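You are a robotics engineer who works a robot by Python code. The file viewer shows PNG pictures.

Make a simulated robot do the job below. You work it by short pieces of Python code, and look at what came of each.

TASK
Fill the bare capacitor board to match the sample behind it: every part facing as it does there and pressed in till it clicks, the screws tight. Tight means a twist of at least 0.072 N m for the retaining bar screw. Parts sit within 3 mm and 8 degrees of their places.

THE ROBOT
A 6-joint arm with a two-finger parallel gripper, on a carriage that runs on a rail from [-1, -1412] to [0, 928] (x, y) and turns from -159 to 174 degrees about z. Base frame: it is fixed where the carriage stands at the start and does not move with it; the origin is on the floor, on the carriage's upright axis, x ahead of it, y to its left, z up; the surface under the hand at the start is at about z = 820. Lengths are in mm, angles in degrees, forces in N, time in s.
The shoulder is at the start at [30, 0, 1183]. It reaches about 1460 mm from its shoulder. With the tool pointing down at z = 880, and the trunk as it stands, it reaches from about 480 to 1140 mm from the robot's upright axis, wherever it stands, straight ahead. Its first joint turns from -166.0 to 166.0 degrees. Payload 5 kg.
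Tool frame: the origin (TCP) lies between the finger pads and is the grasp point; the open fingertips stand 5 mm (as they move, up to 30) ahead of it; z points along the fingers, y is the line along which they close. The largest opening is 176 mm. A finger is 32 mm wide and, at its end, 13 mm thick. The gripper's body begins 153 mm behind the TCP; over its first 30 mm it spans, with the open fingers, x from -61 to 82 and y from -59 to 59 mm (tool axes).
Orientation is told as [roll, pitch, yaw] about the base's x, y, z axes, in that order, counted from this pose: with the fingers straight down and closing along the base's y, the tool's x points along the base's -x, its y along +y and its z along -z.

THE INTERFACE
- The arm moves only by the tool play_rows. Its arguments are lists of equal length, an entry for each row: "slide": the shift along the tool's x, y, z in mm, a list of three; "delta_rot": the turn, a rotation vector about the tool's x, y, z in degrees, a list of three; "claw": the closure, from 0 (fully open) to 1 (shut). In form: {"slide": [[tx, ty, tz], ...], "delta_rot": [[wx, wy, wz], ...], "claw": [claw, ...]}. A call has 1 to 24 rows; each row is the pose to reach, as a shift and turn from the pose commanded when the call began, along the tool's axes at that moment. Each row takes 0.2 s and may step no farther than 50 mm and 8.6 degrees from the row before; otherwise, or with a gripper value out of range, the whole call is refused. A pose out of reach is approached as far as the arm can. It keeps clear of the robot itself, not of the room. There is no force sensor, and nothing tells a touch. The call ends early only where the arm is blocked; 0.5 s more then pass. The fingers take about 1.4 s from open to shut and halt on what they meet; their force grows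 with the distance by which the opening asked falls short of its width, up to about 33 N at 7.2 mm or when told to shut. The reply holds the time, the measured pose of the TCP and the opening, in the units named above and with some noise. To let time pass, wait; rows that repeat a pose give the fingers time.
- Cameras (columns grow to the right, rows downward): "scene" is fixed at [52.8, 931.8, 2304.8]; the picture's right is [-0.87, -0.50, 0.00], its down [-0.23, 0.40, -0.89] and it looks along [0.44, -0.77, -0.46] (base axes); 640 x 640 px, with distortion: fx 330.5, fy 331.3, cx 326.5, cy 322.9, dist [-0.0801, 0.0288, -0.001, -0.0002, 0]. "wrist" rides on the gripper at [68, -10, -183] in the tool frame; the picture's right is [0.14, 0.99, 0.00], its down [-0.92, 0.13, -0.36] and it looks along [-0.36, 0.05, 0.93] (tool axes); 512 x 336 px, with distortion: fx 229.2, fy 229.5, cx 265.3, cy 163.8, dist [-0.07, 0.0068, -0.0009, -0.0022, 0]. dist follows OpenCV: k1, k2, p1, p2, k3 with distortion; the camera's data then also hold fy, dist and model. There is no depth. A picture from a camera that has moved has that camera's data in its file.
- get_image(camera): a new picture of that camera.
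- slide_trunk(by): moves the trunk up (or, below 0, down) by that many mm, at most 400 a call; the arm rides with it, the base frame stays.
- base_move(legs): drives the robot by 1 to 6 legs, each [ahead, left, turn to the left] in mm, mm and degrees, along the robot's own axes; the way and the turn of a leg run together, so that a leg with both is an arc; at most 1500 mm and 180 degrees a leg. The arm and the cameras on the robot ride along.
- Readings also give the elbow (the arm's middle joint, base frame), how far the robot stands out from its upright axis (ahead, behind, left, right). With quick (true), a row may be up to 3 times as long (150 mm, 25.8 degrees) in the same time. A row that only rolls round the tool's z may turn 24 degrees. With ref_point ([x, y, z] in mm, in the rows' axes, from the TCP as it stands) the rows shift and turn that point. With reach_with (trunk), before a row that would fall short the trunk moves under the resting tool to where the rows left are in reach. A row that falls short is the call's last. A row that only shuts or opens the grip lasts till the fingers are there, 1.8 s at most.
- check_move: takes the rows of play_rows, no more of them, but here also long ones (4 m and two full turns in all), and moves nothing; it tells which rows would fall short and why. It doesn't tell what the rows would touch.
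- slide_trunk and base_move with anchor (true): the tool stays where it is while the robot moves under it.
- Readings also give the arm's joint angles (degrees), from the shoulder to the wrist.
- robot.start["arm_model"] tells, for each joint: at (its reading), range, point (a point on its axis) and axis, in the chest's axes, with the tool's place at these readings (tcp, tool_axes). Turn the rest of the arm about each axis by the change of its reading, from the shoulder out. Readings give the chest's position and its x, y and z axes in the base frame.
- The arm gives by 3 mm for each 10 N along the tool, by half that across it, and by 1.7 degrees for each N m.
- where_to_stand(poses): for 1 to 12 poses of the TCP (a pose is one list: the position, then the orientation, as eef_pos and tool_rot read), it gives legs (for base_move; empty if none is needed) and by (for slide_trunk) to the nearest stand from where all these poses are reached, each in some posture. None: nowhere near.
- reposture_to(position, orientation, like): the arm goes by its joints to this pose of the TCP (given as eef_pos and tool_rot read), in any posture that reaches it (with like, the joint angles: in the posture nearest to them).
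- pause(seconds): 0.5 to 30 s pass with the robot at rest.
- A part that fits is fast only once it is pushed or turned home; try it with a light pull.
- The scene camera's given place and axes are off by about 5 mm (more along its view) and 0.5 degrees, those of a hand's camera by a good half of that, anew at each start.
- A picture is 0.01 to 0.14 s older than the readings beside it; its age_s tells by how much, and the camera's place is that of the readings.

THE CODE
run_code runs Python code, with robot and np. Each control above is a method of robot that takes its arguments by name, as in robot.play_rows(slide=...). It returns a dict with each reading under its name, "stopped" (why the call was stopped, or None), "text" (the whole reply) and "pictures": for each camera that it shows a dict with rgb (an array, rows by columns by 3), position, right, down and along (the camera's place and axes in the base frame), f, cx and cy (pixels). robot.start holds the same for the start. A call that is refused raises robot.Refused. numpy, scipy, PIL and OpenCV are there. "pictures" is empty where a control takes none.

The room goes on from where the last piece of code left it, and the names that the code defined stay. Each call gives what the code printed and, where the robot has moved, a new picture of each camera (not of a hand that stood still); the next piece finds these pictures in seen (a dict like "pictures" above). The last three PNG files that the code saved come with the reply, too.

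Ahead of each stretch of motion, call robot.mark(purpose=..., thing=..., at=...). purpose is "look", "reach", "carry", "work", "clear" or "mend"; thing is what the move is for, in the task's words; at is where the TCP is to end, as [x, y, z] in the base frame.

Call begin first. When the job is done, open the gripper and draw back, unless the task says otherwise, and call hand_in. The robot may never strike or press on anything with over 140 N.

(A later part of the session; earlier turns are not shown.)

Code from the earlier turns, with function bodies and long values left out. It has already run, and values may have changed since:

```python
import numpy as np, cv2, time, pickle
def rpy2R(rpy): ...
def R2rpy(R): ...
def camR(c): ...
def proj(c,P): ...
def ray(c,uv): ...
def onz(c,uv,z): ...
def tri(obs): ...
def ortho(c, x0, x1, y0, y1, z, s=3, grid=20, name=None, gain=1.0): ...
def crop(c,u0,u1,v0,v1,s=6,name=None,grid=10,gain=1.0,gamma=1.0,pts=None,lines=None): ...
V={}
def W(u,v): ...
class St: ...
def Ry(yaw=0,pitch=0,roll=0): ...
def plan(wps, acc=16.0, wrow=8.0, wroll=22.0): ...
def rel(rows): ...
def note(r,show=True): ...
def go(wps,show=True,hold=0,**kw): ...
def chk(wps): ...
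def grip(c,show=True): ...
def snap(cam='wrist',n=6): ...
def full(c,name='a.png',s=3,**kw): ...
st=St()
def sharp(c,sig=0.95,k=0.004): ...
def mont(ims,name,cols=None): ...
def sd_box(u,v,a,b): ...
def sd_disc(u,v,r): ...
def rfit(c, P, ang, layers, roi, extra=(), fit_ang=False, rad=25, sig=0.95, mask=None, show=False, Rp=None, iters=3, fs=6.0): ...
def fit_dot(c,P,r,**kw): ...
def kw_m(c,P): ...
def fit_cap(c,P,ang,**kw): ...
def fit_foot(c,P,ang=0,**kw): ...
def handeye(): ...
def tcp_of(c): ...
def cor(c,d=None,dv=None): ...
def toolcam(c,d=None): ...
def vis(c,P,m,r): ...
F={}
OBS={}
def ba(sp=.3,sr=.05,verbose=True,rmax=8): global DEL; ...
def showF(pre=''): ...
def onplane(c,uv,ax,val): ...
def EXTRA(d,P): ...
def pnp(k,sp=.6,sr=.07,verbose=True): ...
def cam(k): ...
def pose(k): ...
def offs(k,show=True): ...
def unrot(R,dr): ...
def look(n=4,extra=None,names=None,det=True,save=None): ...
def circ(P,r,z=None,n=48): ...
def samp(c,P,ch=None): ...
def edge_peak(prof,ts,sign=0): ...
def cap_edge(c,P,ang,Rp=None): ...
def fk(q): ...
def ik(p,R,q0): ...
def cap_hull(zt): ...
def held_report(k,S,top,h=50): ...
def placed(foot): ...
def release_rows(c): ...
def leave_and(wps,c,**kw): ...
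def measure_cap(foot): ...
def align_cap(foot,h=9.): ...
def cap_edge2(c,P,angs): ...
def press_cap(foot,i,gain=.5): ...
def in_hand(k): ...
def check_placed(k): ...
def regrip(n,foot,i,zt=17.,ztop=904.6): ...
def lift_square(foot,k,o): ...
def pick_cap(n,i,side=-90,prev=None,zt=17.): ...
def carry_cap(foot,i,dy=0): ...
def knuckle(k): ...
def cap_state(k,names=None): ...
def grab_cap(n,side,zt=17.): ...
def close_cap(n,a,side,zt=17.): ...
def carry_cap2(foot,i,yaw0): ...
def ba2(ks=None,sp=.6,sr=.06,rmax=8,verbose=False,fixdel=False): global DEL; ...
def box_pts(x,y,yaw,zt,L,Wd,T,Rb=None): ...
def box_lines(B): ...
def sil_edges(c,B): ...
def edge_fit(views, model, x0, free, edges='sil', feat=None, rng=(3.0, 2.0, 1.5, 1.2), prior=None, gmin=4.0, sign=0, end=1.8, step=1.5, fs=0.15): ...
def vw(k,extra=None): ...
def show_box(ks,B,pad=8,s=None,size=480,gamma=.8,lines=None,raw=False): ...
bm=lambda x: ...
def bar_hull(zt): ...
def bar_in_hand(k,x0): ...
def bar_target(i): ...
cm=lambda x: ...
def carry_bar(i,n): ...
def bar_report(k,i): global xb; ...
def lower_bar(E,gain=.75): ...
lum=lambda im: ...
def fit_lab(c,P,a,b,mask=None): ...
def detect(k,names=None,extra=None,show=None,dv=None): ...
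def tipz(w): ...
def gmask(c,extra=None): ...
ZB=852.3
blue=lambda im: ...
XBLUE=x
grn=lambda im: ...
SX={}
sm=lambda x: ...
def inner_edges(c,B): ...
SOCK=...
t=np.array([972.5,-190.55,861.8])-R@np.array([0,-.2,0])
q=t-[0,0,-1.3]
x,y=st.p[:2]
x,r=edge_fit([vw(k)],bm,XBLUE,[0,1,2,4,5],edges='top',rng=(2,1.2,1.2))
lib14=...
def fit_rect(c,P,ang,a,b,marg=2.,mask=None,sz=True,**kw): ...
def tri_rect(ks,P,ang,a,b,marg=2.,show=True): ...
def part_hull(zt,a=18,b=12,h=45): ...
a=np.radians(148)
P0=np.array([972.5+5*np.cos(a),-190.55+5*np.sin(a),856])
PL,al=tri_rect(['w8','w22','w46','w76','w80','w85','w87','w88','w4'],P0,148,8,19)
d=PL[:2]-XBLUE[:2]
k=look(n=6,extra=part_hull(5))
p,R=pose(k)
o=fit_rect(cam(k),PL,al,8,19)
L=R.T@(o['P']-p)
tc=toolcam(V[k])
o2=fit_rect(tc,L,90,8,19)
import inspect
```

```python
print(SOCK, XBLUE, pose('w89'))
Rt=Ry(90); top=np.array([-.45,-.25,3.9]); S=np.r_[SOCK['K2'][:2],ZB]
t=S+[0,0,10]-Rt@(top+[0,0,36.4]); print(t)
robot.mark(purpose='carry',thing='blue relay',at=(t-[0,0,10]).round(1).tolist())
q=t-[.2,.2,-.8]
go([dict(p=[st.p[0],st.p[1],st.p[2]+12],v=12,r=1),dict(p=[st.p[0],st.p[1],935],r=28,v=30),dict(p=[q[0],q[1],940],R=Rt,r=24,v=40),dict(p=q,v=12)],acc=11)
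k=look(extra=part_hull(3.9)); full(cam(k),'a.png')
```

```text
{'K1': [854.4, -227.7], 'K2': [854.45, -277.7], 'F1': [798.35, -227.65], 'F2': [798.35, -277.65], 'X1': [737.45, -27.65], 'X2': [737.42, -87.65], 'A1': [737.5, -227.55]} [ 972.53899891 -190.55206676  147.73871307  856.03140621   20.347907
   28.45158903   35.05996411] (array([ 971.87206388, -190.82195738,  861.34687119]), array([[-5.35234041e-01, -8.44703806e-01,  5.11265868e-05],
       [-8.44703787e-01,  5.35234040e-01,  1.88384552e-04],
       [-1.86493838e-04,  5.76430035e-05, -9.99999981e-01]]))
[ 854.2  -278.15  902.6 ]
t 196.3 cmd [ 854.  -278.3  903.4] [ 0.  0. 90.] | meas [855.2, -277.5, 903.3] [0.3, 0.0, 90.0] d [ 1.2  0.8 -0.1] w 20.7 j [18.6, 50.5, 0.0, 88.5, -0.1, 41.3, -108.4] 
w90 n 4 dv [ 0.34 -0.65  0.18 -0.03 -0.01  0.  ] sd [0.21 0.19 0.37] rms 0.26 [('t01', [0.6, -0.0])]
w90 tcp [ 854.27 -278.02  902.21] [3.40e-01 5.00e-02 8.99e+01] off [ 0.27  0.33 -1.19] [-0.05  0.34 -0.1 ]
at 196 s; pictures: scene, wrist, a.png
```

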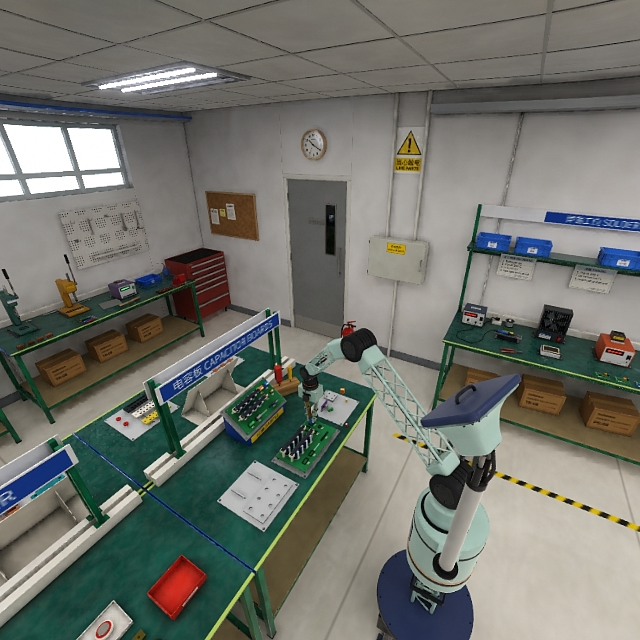

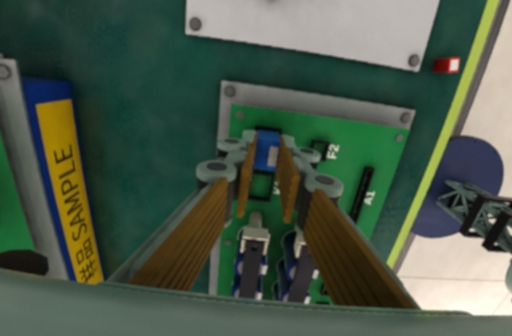

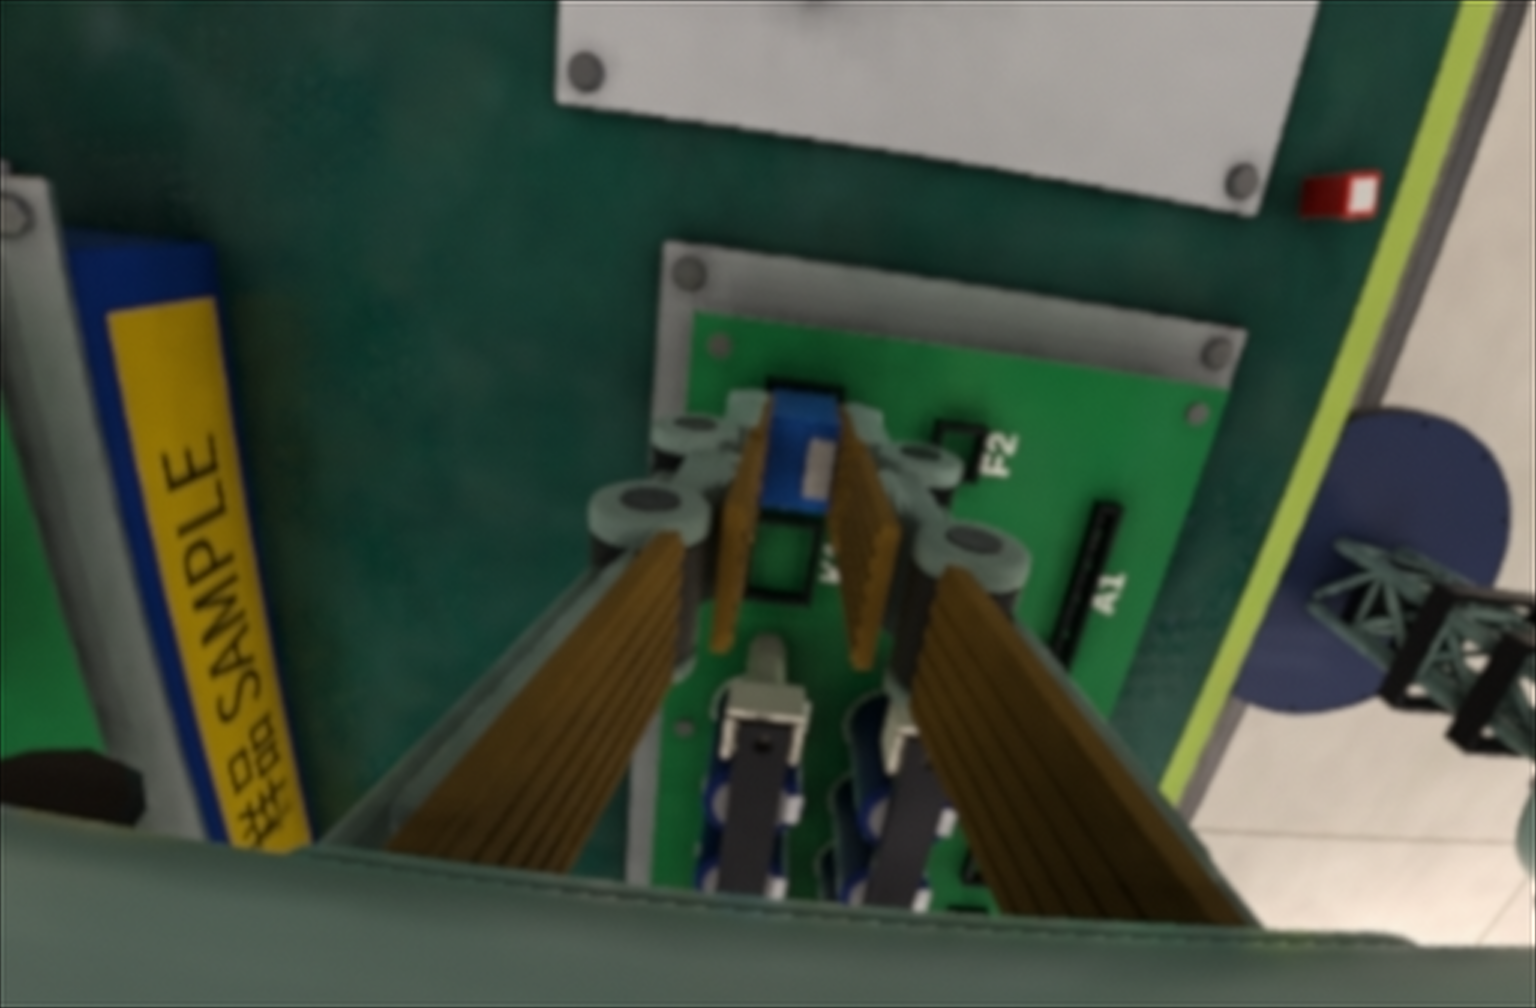

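```python
ims=[]
for kk in ['w89','w90']:
    tc=toolcam(V[kk]); o=fit_rect(tc,[-.45,5.5,3.9],0,15,7,marg=1.5,sz=True); print(kk,np.round(o['P'],2),round(o['ang'],2),np.round(o['e'],2),round(o['rms'],2))
    ims.append(crop(sharp(tc,.9,.03),235,300,118,183,s=12,grid=0,gamma=.7))
mont(ims,'a.png',2)
print([n for (kk,n) in OBS if kk=='w90'], [(n,round(OBS[('w90',n)]['rms'],1)) for (kk,n) in OBS if kk=='w90'])
```

```text
w89 [-0.37  5.47  3.9 ] -0.67 [18.89  7.19] 5.58
w90 [0.75 5.02 3.9 ] 0.27 [18.16  7.14] 4.32
['dot00', 'dot10', 't01', 't11'] [('dot00', np.float64(1.8)), ('dot10', np.float64(1.4)), ('t01', np.float64(6.3)), ('t11', np.float64(6.2))]
at 196 s; pictures: a.png
```

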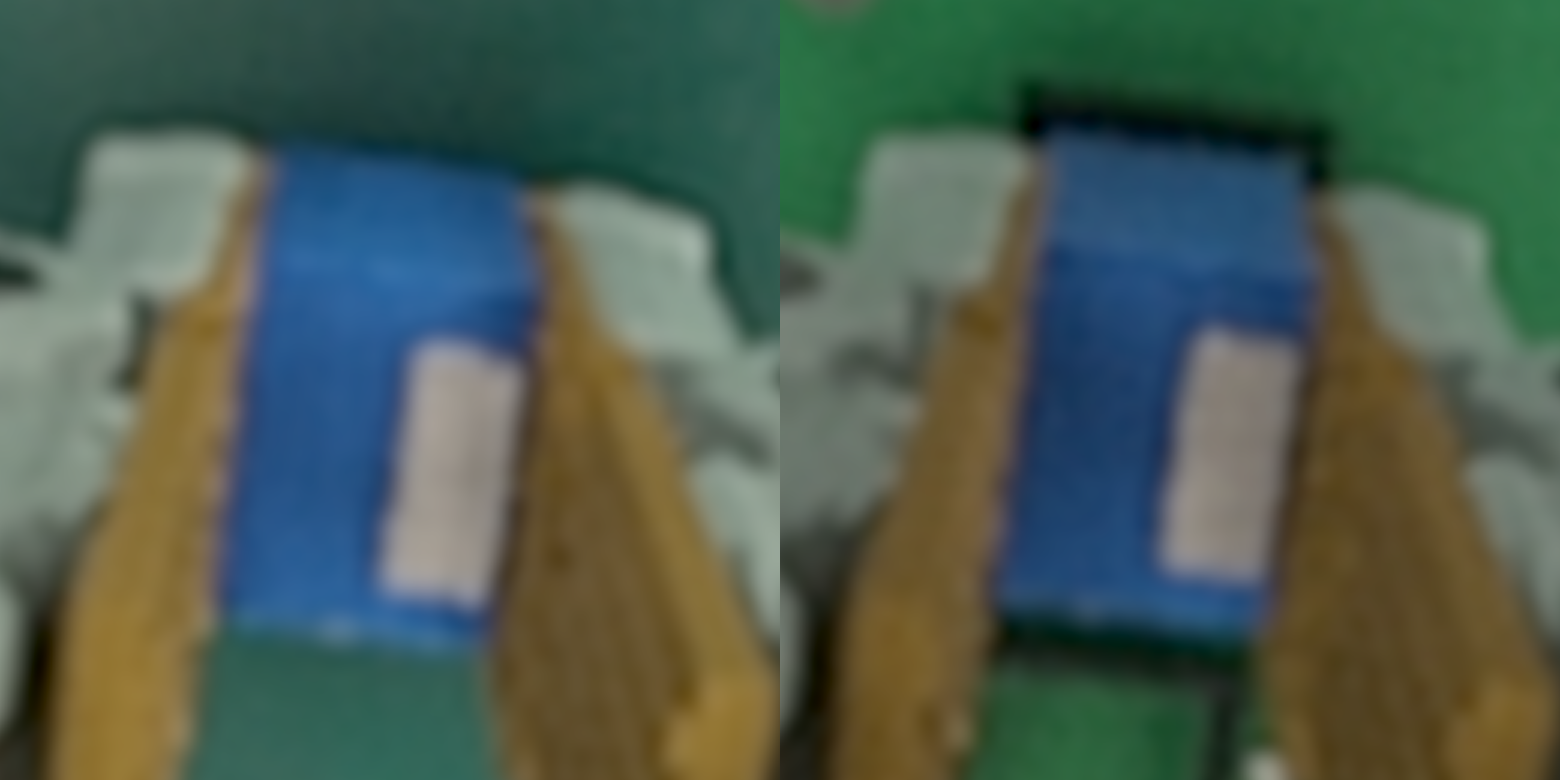

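```python
def xedges(tc,y0,y1,z,xs,feat,signs,rng=2.2):
    out=[]
    for x_,sg in zip(xs,signs):
        ts=np.arange(x_-rng,x_+rng,.08); ys=np.linspace(y0,y1,9)
        Q=np.stack(np.broadcast_arrays(ts[None,:],ys[:,None],z),-1).astype(float)
        pr=feat(samp(tc,Q)).mean(0); out.append(edge_peak(pr,ts,sg))
    return out
for kk in ['w89','w90']:
    tc=toolcam(V[kk]); s_=0 if kk=='w89' else 1.1
    print(kk,'label',np.round(xedges(tc,3.8,6.5,3.9,[-9.6+s_,8.8+s_],lambda a:a[...,0],[1,-1]),2).tolist())
    print('   body',np.round(xedges(tc,-7,0,3.9,[-14.5+s_,14+s_,23+s_],lambda a:a[...,2],[1,0,-1]),2).tolist())
    ts=np.arange(-20,30,.5); Q=np.stack(np.broadcast_arrays(ts[None,:],np.linspace(-7,-1,7)[:,None],3.9),-1).astype(float)
    print(np.round(samp(tc,Q).mean(0)[:,2]).astype(int))
print(toolcam(V['w90'])['position'])
```

```text
w89 label [[-9.74, 38.16], [9.38, 38.86]]
   body [[-14.05, 23.54], [15.32, 6.03], [21.83, 25.79]]
[ 53  52  51  51  50  50  49  50  52  56  63  73  85  96 105 112 117 119
 120 120 120 119 118 116 115 114 113 112 110 109 107 106 105 103 102 101
 101 101 101 101 101 102 103 103 103 104 104 105 105 106 106 107 108 108
 110 111 113 114 116 118 120 122 123 125 126 128 129 131 131 130 128 125
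 122 119 116 113 110 107 104 101  96  90  81  70  57  45  37  32  30  30
  31  32  33  34  35  36  36  37  37  37]
w90 label [[-8.2, 30.73], [10.0, 30.64]]
   body [[-12.66, 25.2], [16.67, 3.4], [22.82, 25.39]]
[30 30 29 27 25 21 18 14 11  9  9 12 17 26 38 50 62 72 79 83 85 85 85 85
 84 83 83 82 81 80 79 78 77 76 75 74 73 72 70 69 68 67 67 67 66 66 66 66
 66 66 66 67 68 69 70 71 72 74 75 77 79 81 83 85 86 88 89 89 90 91 92 93
 92 91 89 88 86 84 82 80 78 76 72 66 57 45 32 21 13  9  9 11 14 18 22 24
 25 25 26 26]
[  64.8544361   -10.00374042 -181.98010612]
at 196 s; pictures: none, as the robot has not moved
```

```python
print(SX); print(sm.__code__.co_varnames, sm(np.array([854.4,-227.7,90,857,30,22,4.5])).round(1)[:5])
c=cam('w90'); L=[]
for n,(a,b) in dict(K1=(30,22),K2=(30,22),F1=(15,12.5),F2=(15,12.5)).items():
    for d in (0,4.5):
        B=box_pts(*SOCK[n],90,ZB+4.5,a+d,b+d,4.5); L+=[[B[i],B[(i+1)%4]] for i in range(4)]
ims=[crop(sharp(c,.9,.03),225,345,110,210,s=8,grid=0,gamma=.6,lines=L),crop(sharp(c,.9,.03),225,345,110,210,s=7,grid=0,gamma=.6)]
mont(ims,'a.png',2)
print({n:np.round(F[n]['P'],1).tolist() for n in F if not F[n].get('gone')})
```

```text
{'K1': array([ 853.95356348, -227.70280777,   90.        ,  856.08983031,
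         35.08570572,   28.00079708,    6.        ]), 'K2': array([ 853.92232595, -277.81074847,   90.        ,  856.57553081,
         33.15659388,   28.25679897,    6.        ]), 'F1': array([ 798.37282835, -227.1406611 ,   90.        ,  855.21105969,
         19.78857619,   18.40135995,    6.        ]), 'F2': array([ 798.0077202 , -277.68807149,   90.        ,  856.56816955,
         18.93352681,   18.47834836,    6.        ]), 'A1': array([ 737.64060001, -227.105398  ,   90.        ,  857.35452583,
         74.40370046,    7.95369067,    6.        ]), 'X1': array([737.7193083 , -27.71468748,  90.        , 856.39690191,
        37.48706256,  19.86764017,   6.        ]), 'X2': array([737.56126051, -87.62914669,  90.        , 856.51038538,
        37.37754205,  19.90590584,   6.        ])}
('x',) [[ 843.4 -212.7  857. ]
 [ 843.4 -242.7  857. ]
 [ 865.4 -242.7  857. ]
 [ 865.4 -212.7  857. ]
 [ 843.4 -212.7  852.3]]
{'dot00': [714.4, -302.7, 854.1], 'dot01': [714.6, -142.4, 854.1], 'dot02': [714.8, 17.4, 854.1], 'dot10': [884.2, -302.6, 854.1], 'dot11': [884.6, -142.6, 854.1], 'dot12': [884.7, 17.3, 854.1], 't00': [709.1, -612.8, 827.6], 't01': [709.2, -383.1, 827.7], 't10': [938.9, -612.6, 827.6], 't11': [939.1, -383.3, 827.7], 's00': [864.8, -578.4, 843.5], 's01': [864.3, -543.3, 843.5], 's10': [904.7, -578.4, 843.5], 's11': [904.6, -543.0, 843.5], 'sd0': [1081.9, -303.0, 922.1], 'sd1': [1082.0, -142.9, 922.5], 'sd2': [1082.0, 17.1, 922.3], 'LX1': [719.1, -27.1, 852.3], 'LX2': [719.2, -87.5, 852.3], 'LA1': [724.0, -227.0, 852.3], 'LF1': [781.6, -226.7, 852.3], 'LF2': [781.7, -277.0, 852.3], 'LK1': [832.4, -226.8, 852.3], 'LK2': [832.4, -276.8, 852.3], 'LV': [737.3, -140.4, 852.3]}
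at 196 s; pictures: a.png
```

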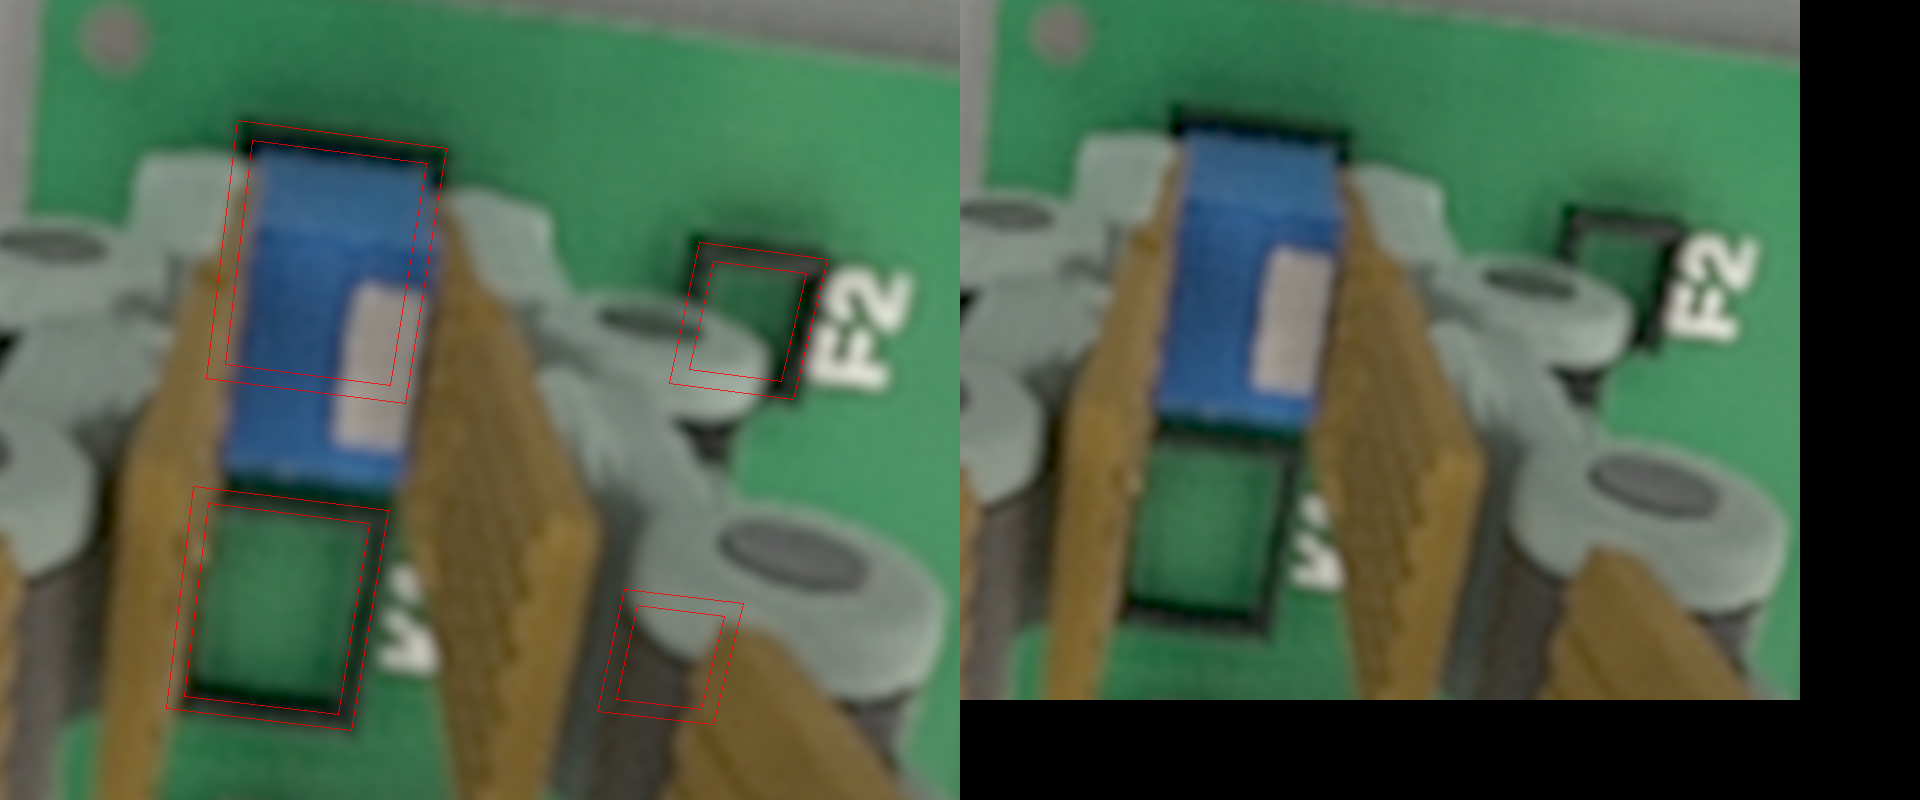

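```python
def lab_in_hand(k,P0,a,b,marg=1.5):
    o=fit_rect(toolcam(V[k]),P0,0,a,b,marg=marg,sz=True); print('  label',np.round(o['P'],2),round(o['ang'],2),np.round(o['e'],2),round(o['rms'],2)); return o
robot.mark(purpose='work',thing='blue relay',at=[854.3,-277.8,895.0])
xy=st.p[:2]+[.2,.3]
go([dict(p=np.r_[xy,901.9],v=3,r=.5),dict(p=np.r_[xy,890.3],v=4)],acc=4)
k=look(n=3,extra=part_hull(6)); lab_in_hand(k,[.75,5,3.9],18,7)
c=cam(k); mont([crop(sharp(c,.9,.03),225,325,110,210,s=8,grid=0,gamma=.6)],'a.png',1)
```

```text
t 197.5 cmd [ 854.2 -278.   890.3] [ 0.  0. 90.] | meas [855.8, -276.0, 895.9] [0.1, 0.1, 89.9] d [1.6 2.  5.6] w 20.7 j [18.5, 50.9, 0.0, 88.7, -0.2, 40.5, -108.2] 
w91 n 5 dv [ 0.77 -0.39 -0.52 -0.01 -0.01  0.05] sd [0.17 0.16 0.34] rms 0.3 [('t01', [0.7, -0.3])]
w91 tcp [ 854.16 -278.03  895.5 ] [ 0.09  0.1  89.81] off [-0.04  0.02  5.2 ] [-0.1   0.09 -0.19]
  label [0.76 5.02 3.9 ] 0.44 [18.12  7.07] 4.24
at 198 s; pictures: scene, wrist, a.png
```

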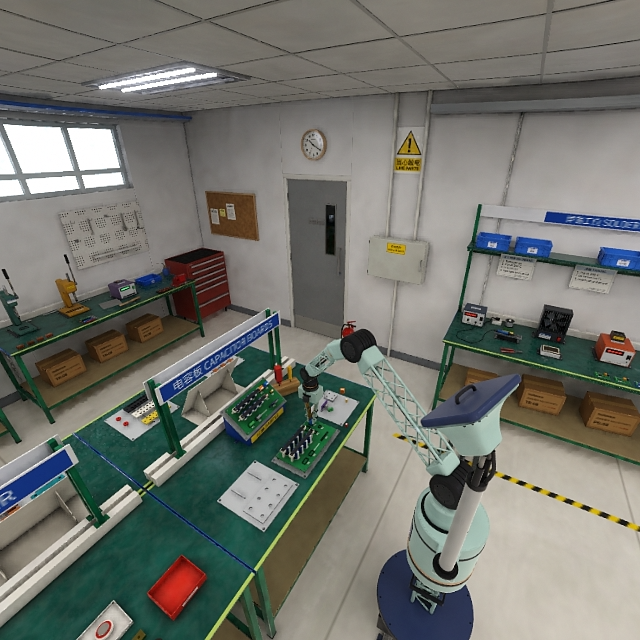

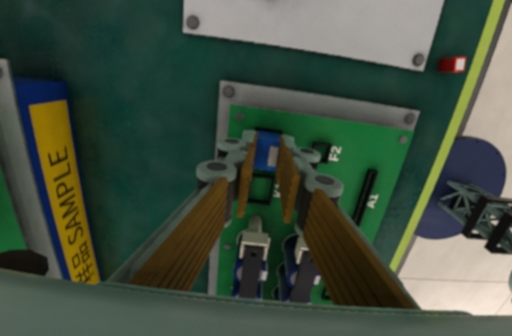

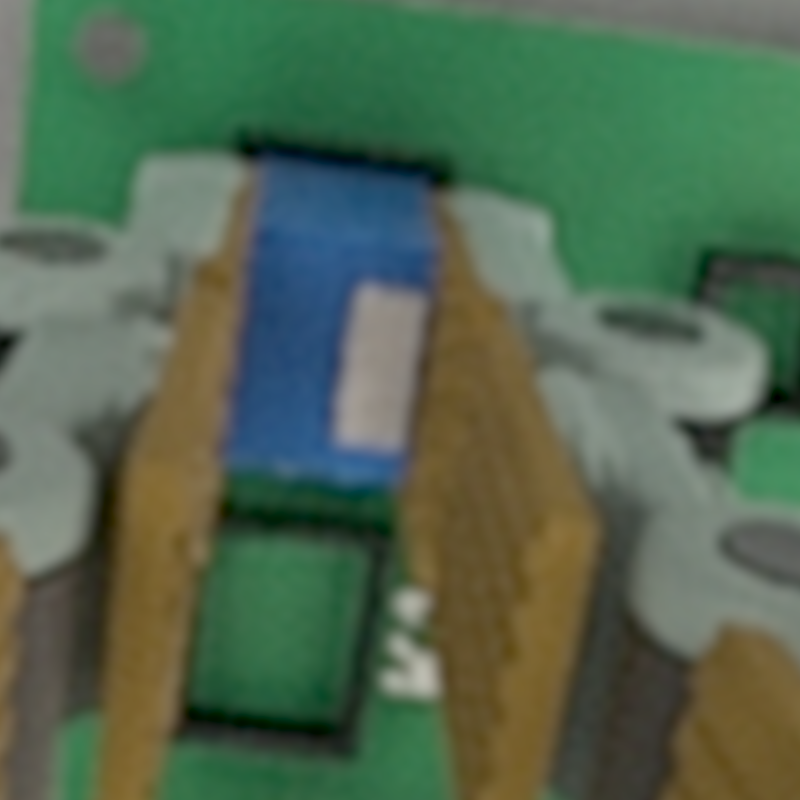

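```python
z1=pose(k)[0][2]; ze=st.r['eef_pos'][2]
robot.mark(purpose='work',thing='blue relay (light pull)',at=[854.2,-278.0,895.8])
go([dict(p=np.r_[xy,899.6],v=5)],acc=6)
k=look(n=3,extra=part_hull(6)); lab_in_hand(k,[.75,5,3.9],18,7); print('rise',pose(k)[0][2]-z1,st.r['eef_pos'][2]-ze)
```

```text
t 198.3 cmd [ 854.2 -278.   899.6] [ 0.  0. 90.] | meas [855.5, -276.0, 896.0] [-0.2, 0.1, 89.9] d [ 1.3  2.  -3.6] w 20.7 j [18.6, 50.7, 0.0, 89.1, 0.0, 40.0, -108.5] 
w92 n 5 dv [ 0.51 -0.59  0.16 -0.02 -0.01  0.04] sd [0.17 0.16 0.32] rms 0.21 []
w92 tcp [ 853.88 -278.05  895.31] [-1.500e-01  5.000e-02  8.982e+01] off [-0.32 -0.   -4.29] [-0.05 -0.15 -0.18]
  label [0.77 5.07 3.9 ] 0.16 [18.25  7.15] 4.06
rise -0.19525939232505607 0.10000000000002274
at 198 s; pictures: scene, wrist
```

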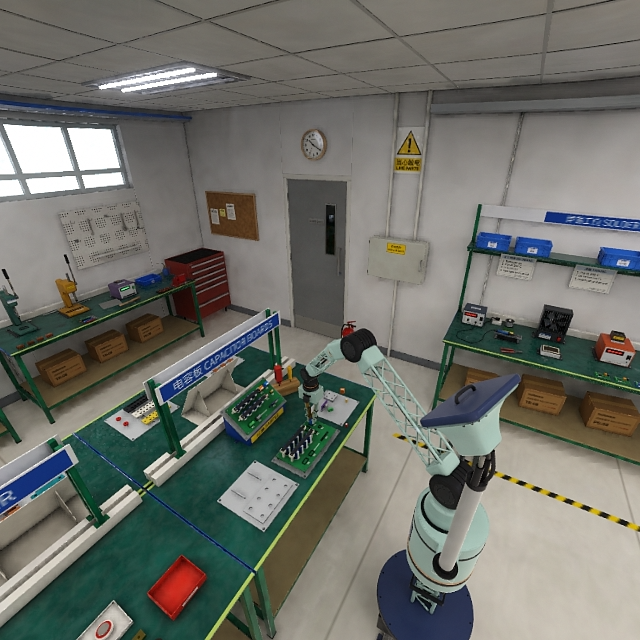

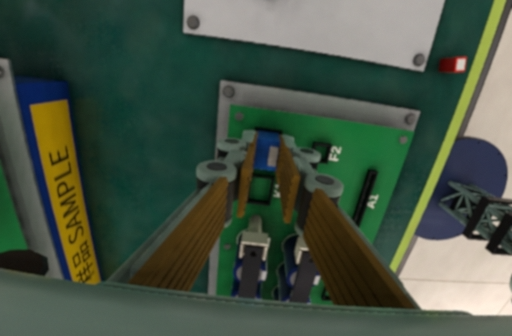

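```python
for kk in V:
    if kk[0]!='w': continue
    c=cam(kk); m=gmask(c); v_=[round(vis(c,P,m,15),1) for P in ([840,-647,857],[775,-578,850],[825,-451,846],[878,-455,860],[955,-565,846],[682,-388,845],[885,-560,845],[1190,-432,1060])]
    if max(v_)>.5: print(kk,np.round(c['position']),v_)
```

```text
w0 [ 599. -443. 1286.] [np.float64(0.8), np.float64(1.0), np.float64(1.0), np.float64(1.0), np.float64(1.0), np.float64(1.0), np.float64(1.0), 0]
w1 [ 790. -449. 1217.] [np.float64(1.0), 0, np.float64(1.0), np.float64(1.0), np.float64(1.0), 0, np.float64(1.0), np.float64(0.0)]
w4 [ 739.   39. 1189.] [np.float64(0.0), np.float64(0.5), np.float64(1.0), np.float64(1.0), np.float64(0.0), np.float64(1.0), np.float64(0.0), 0]
w90 [ 865. -343. 1084.] [0, 0, 0, 0, 0, np.float64(1.0), 0, 0]
w91 [ 864. -343. 1078.] [0, 0, 0, 0, 0, np.float64(1.0), 0, 0]
w92 [ 863. -343. 1077.] [0, 0, 0, 0, 0, np.float64(1.0), 0, 0]
at 198 s; pictures: none, as the robot has not moved
```

```python
full(sharp(cam('w0'),.9,.03),'a.png',gamma=.8); full(sharp(cam('w1'),.9,.03),'b.png',gamma=.8)
mont([ortho(sharp(cam(kk),.9,.03),660,1000,-700,-360,845,s=2.6,grid=40) for kk in('w0','w1')],'c.png',2)
```

```text
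at 198 s; pictures: a.png, b.png, c.png
```

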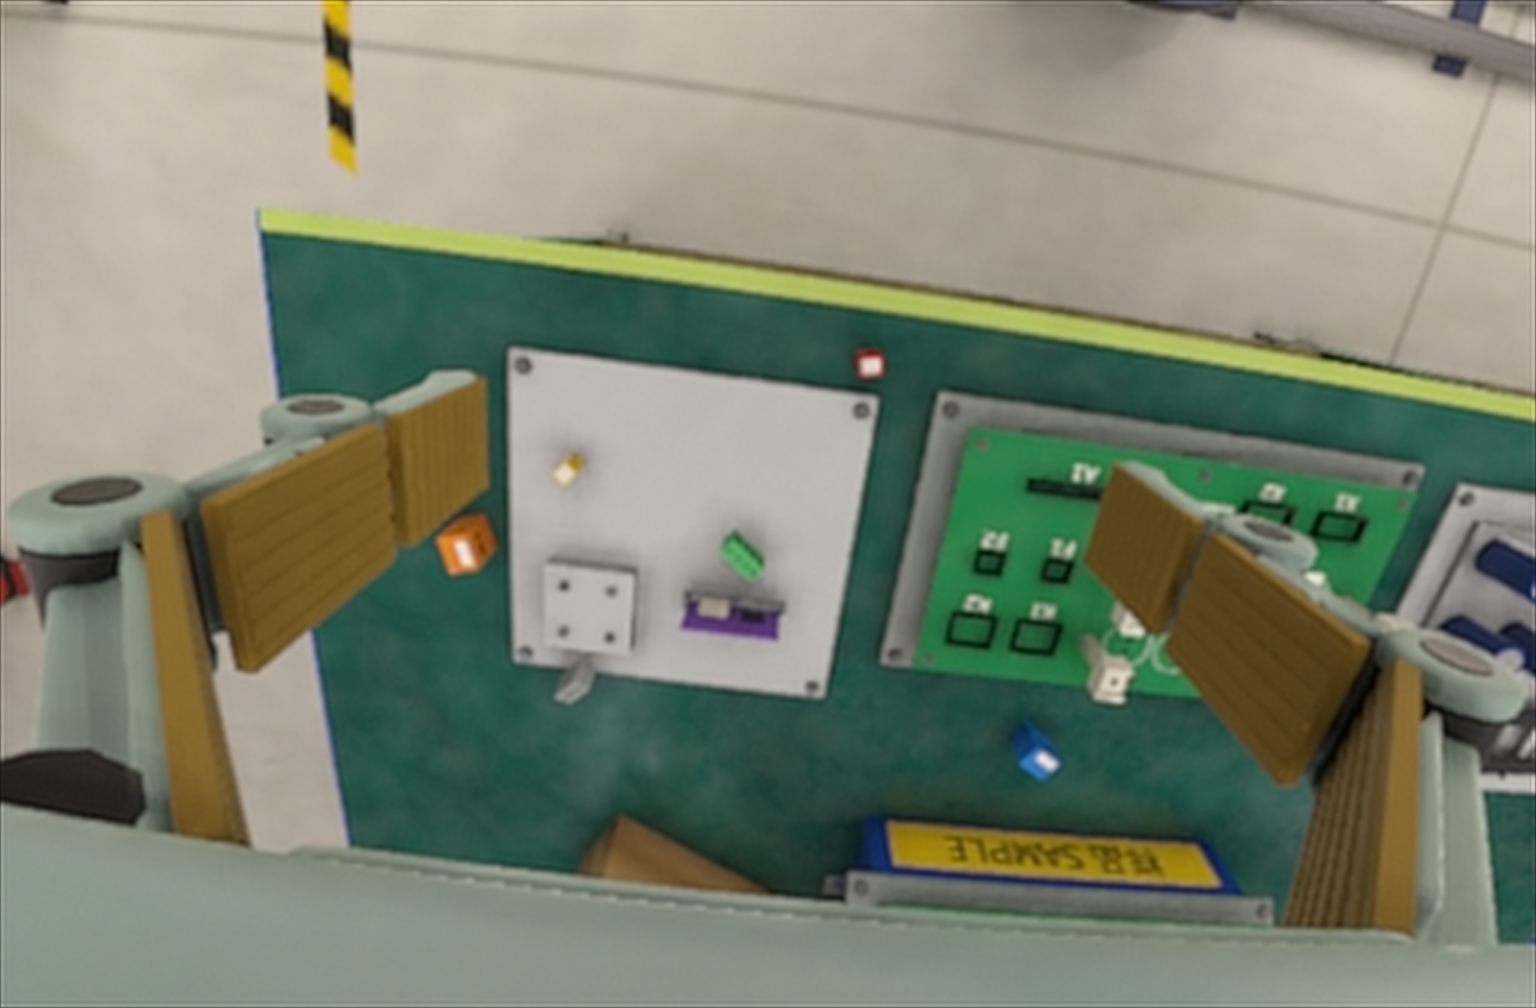

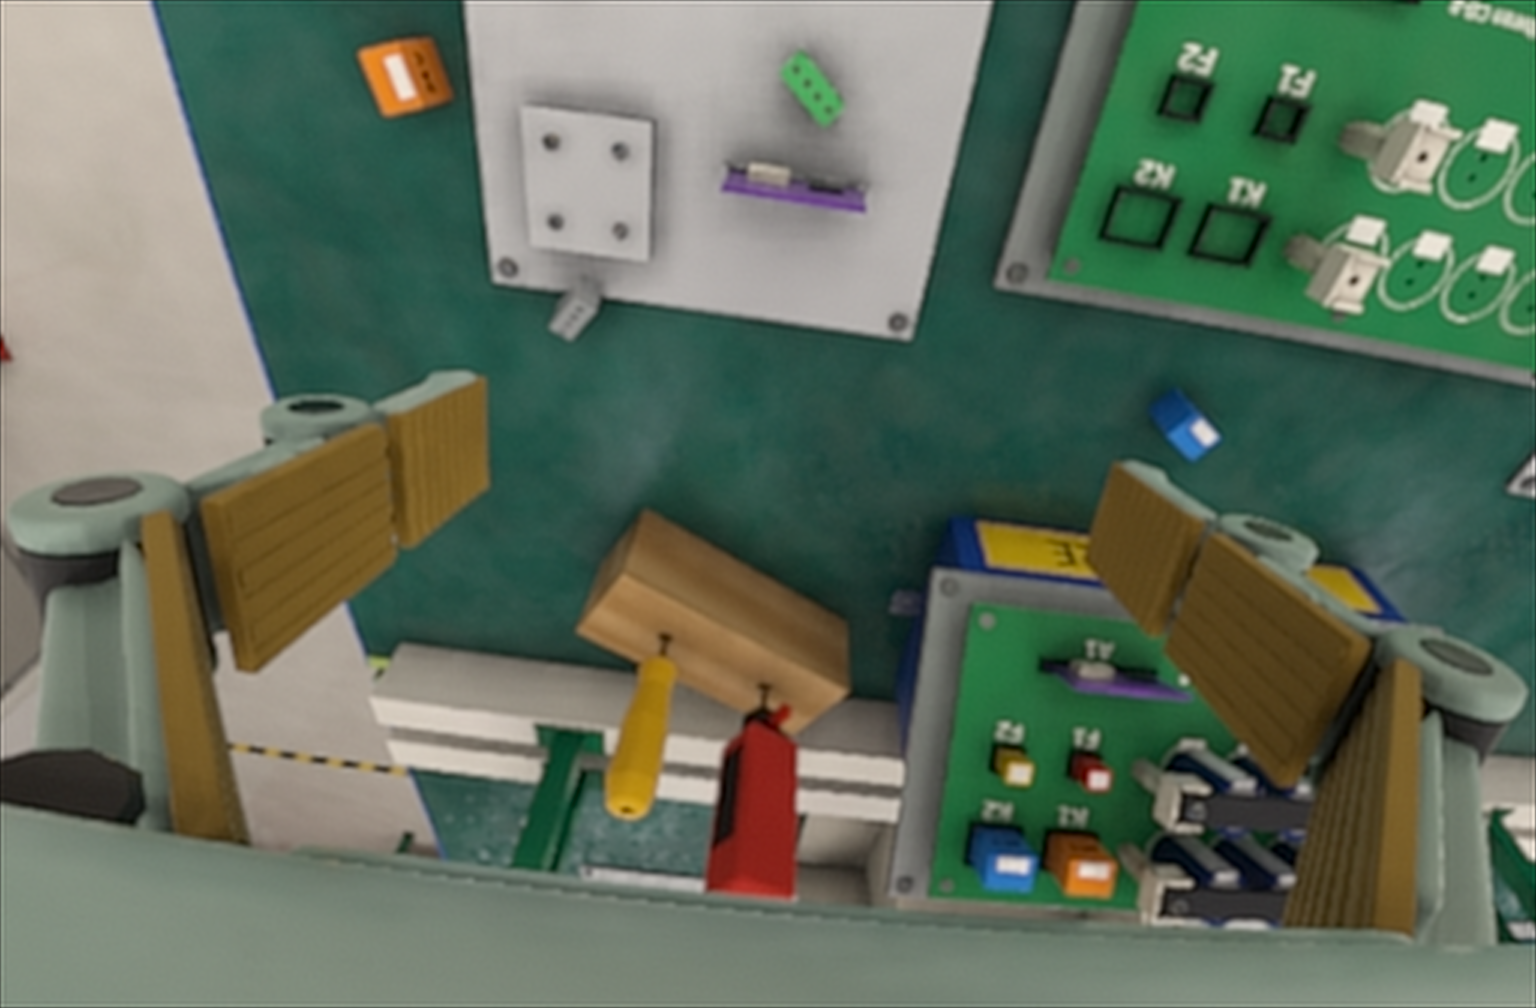

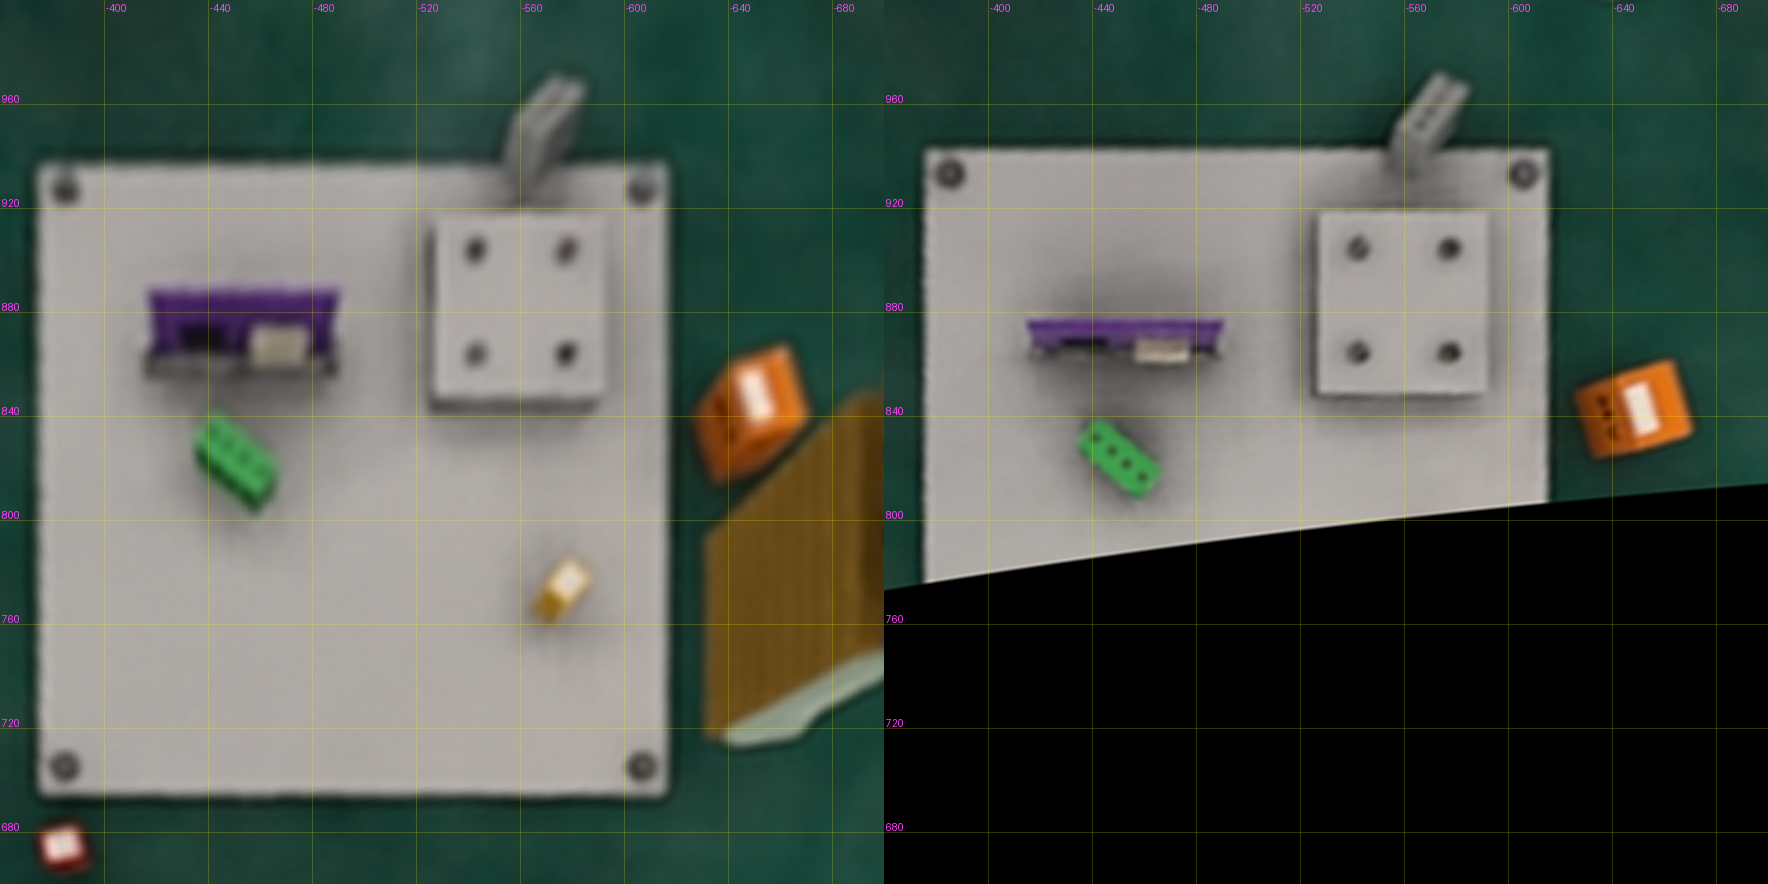

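```python
for kk in list(V)[-20:]:
    if kk[0]=='w': print(kk,np.round(V[kk]['cmd'],1),V[kk]['w'])
org=lambda a:a[...,0]-a[...,1]
xo,r=edge_fit([vw('w0'),vw('w1')],bm,[842,-649,14,856,20.4,28.5,35] if False else [842,-649,104,856,20.4,28.5,35],[0,1,2],edges='sil',feat=org,sign=-1); print(np.round(xo,2),r)
P,ang=tri_rect(['w0','w1'],[842,-645,857],14,18.3,7.1,marg=2)
red=lambda a:a[...,0]-a[...,1]
ims=show_box(['w0','w1'],bm(xo),size=420)
Pf,af=tri_rect(['w0','w4','w90','w92'],[680,-386,850],10,10,8,marg=1.5)
ims+=[crop(sharp(cam(kk),.9,.03),*(np.repeat(proj(cam(kk),Pf),2)+[-22,14,-18,18]),s=12,grid=0,gamma=.8) for kk in['w0','w4','w90','w92']]
mont(ims,'a.png',3)
```

```text
w74 [894.9 208.1 865.6] 29.4
w75 [894.9 208.1 865.6] 18.0
w76 [798.7 -89.1 943.3] 0.1
w77 [894.7 207.1 861.8] 30.0
w78 [894.7 207.1 861.8] 18.0
w79 [894.7 207.1 877.8] 18.0
w80 [798.9 -90.7 936.1] 18.0
w81 [798.2 -91.1 928.9] 18.0
w82 [798.2 -91.1 928.9] 24.3
w83 [950.1 241.1 862.5] 29.5
w84 [950.1 241.1 862.5] 17.9
w85 [854.4 -91.9 936.6] 17.9
w86 [854.4 -91.8 928.9] 17.9
w87 [854.4 -91.8 928.9] 24.9
w88 [ 972.3 -190.4  863.1] 34.7
w89 [ 972.3 -190.4  863.1] 20.7
w90 [ 854.  -278.3  903.4] 20.7
w91 [ 854.2 -278.   890.3] 20.7
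w92 [ 854.2 -278.   899.6] 20.7
[ 843.24 -650.33  106.85  856.     20.4    28.5    35.  ] [(29, 0.21, -0.21), (59, 0.36, -0.36)]
[ 840.99 -645.08  857.11] ang [17.6 16.9] size [18.61  8.66] res [0.07 0.1 ]
Traceback (most recent call last):
  File "code101", line 8, in <module>
    Pf,af=tri_rect(['w0','w4','w90','w92'],[680,-386,850],10,10,8,marg=1.5)
          ~~~~~~~~^^^^^^^^^^^^^^^^^^^^^^^^^^^^^^^^^^^^^^^^^^^^^^^^^^^^^^^^^
TypeError: 'NoneType' object is not subscriptable
at 198 s; pictures: none, as the robot has not moved
```

```python
ims=[crop(sharp(V[kk],.9,.03),215,315,60,260,s=4,grid=20,gamma=.7) for kk in['w78','w79','w84','w85']]
mont(ims,'b.png',4)
ims=show_box(['w0','w1'],bm(xo),size=420)
Pf=tri([(cam('w0'),np.array([870,364])/3-.33),(cam('w90'),np.array([1363,194])/3-.33)]); print(Pf); Pf=Pf[0]
ims+=[crop(sharp(cam(kk),.9,.03),*(np.repeat(proj(cam(kk),Pf),2)+[-26,14,-18,18]),s=12,grid=0,gamma=.8) for kk in['w0','w4','w90','w92']]
mont(ims,'a.png',3)
```

```text
(array([ 673.99205508, -384.25811573,  845.0509087 ]), [array([ 0.1 , -0.01]), array([ 0.  , -0.19])])
at 198 s; pictures: b.png, a.png
```

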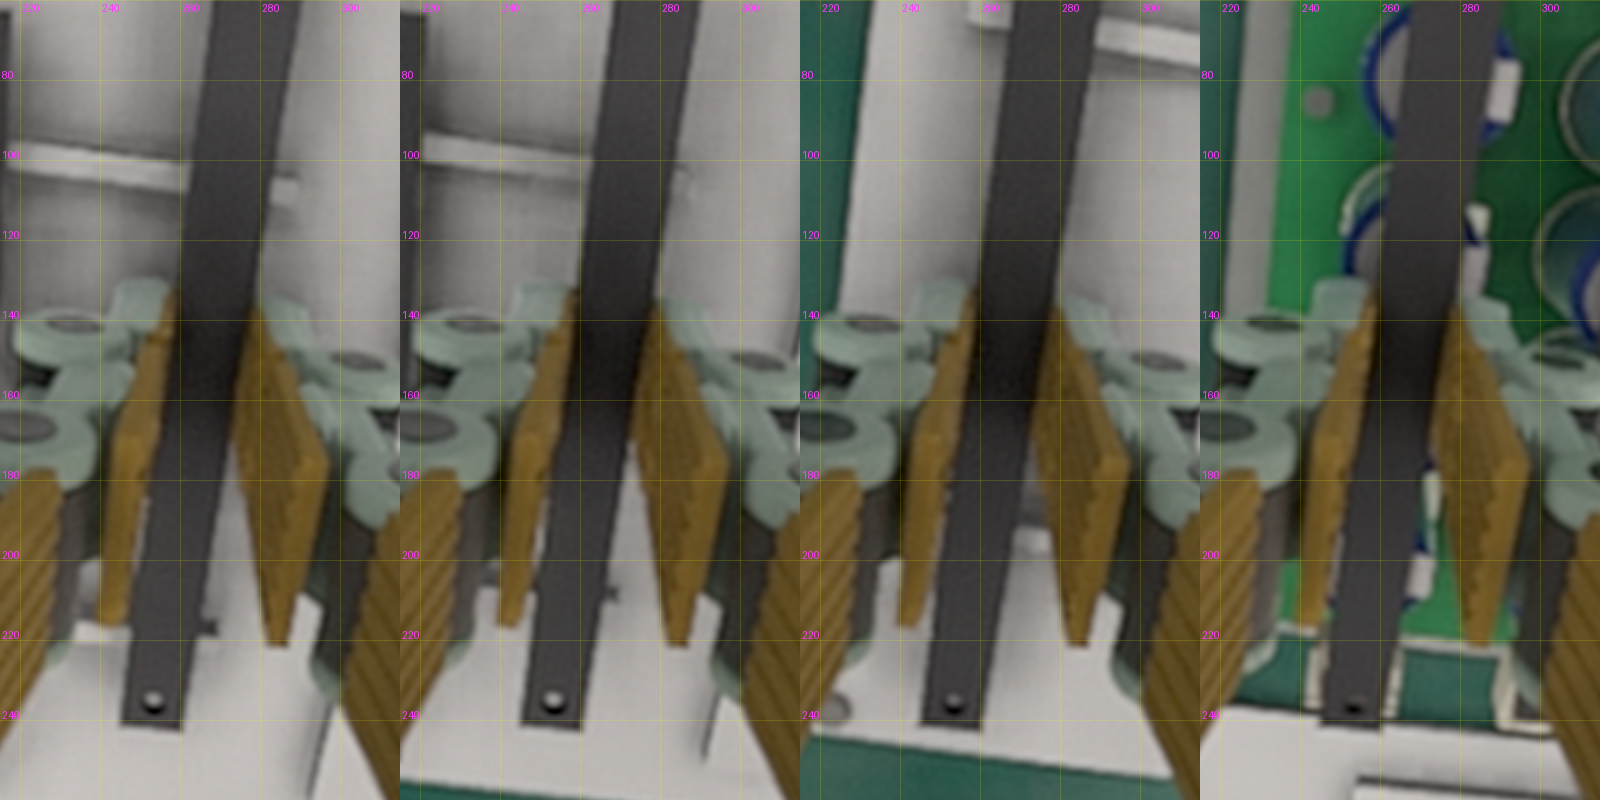

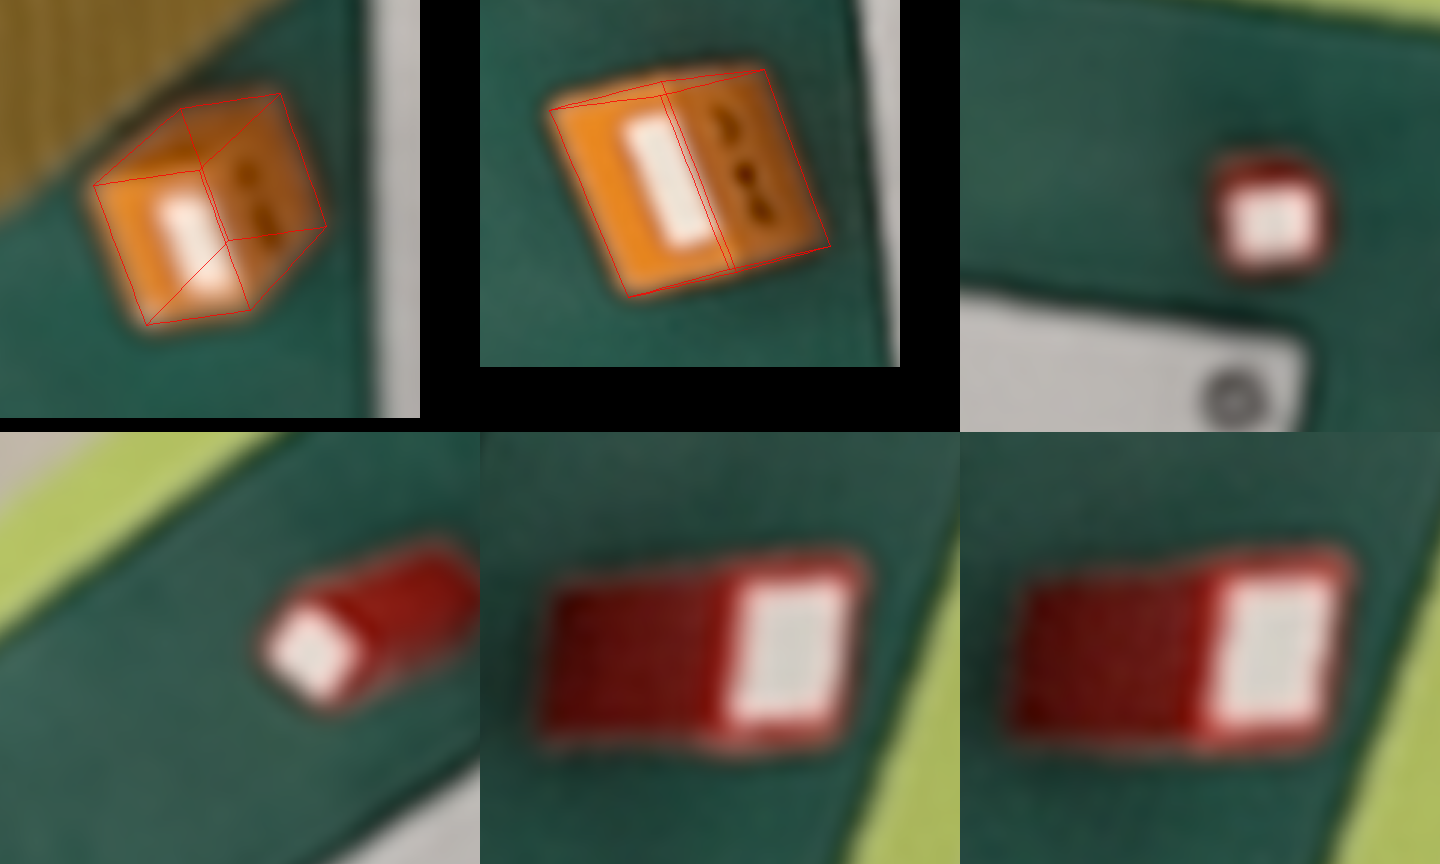

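```python
x,y=st.p[:2]
robot.mark(purpose='clear',thing='blue relay',at=[854.2,-278,925]); grip(.83,show=False)
R=Ry(17); t=np.array([843.0,-650.4,861.3])-R@np.array([0,-.3,0]); off=np.array([0,-.2,-1.3]); q=t-off
robot.mark(purpose='reach',thing='orange relay',at=t.round(1).tolist())
go([dict(p=[x,y,917],v=7,r=1),dict(p=[x,y,945],r=24,v=28),dict(p=[q[0],q[1],935],R=R,r=30,claw=.79,at=.2),dict(p=[q[0],q[1],890],v=20,r=1),dict(p=q,v=11)],acc=12)
k=look(); full(sharp(cam(k),.9,.03),'a.png',gamma=.85)
```

```text
t 203.5 cmd [ 842.9 -649.9  862.6] [ 0.  0. 17.] | meas [842.9, -649.3, 861.0] [0.1, -0.1, 17.3] d [-0.   0.6 -1.6] w 36.8 j [38.6, 66.7, 0.0, 54.5, 0.1, 58.7, -56.0] 
w93 n 2 dv [-0.7   0.12 -0.32 -0.01  0.01  0.03] sd [0.37 0.39 0.4 ] rms 0.13 []
w93 tcp [ 842.63 -649.51  860.87] [-0.08 -0.16 17.22] off [-0.28  0.4  -1.73] [-0.03 -0.17  0.22]
at 204 s; pictures: scene, wrist, a.png
```

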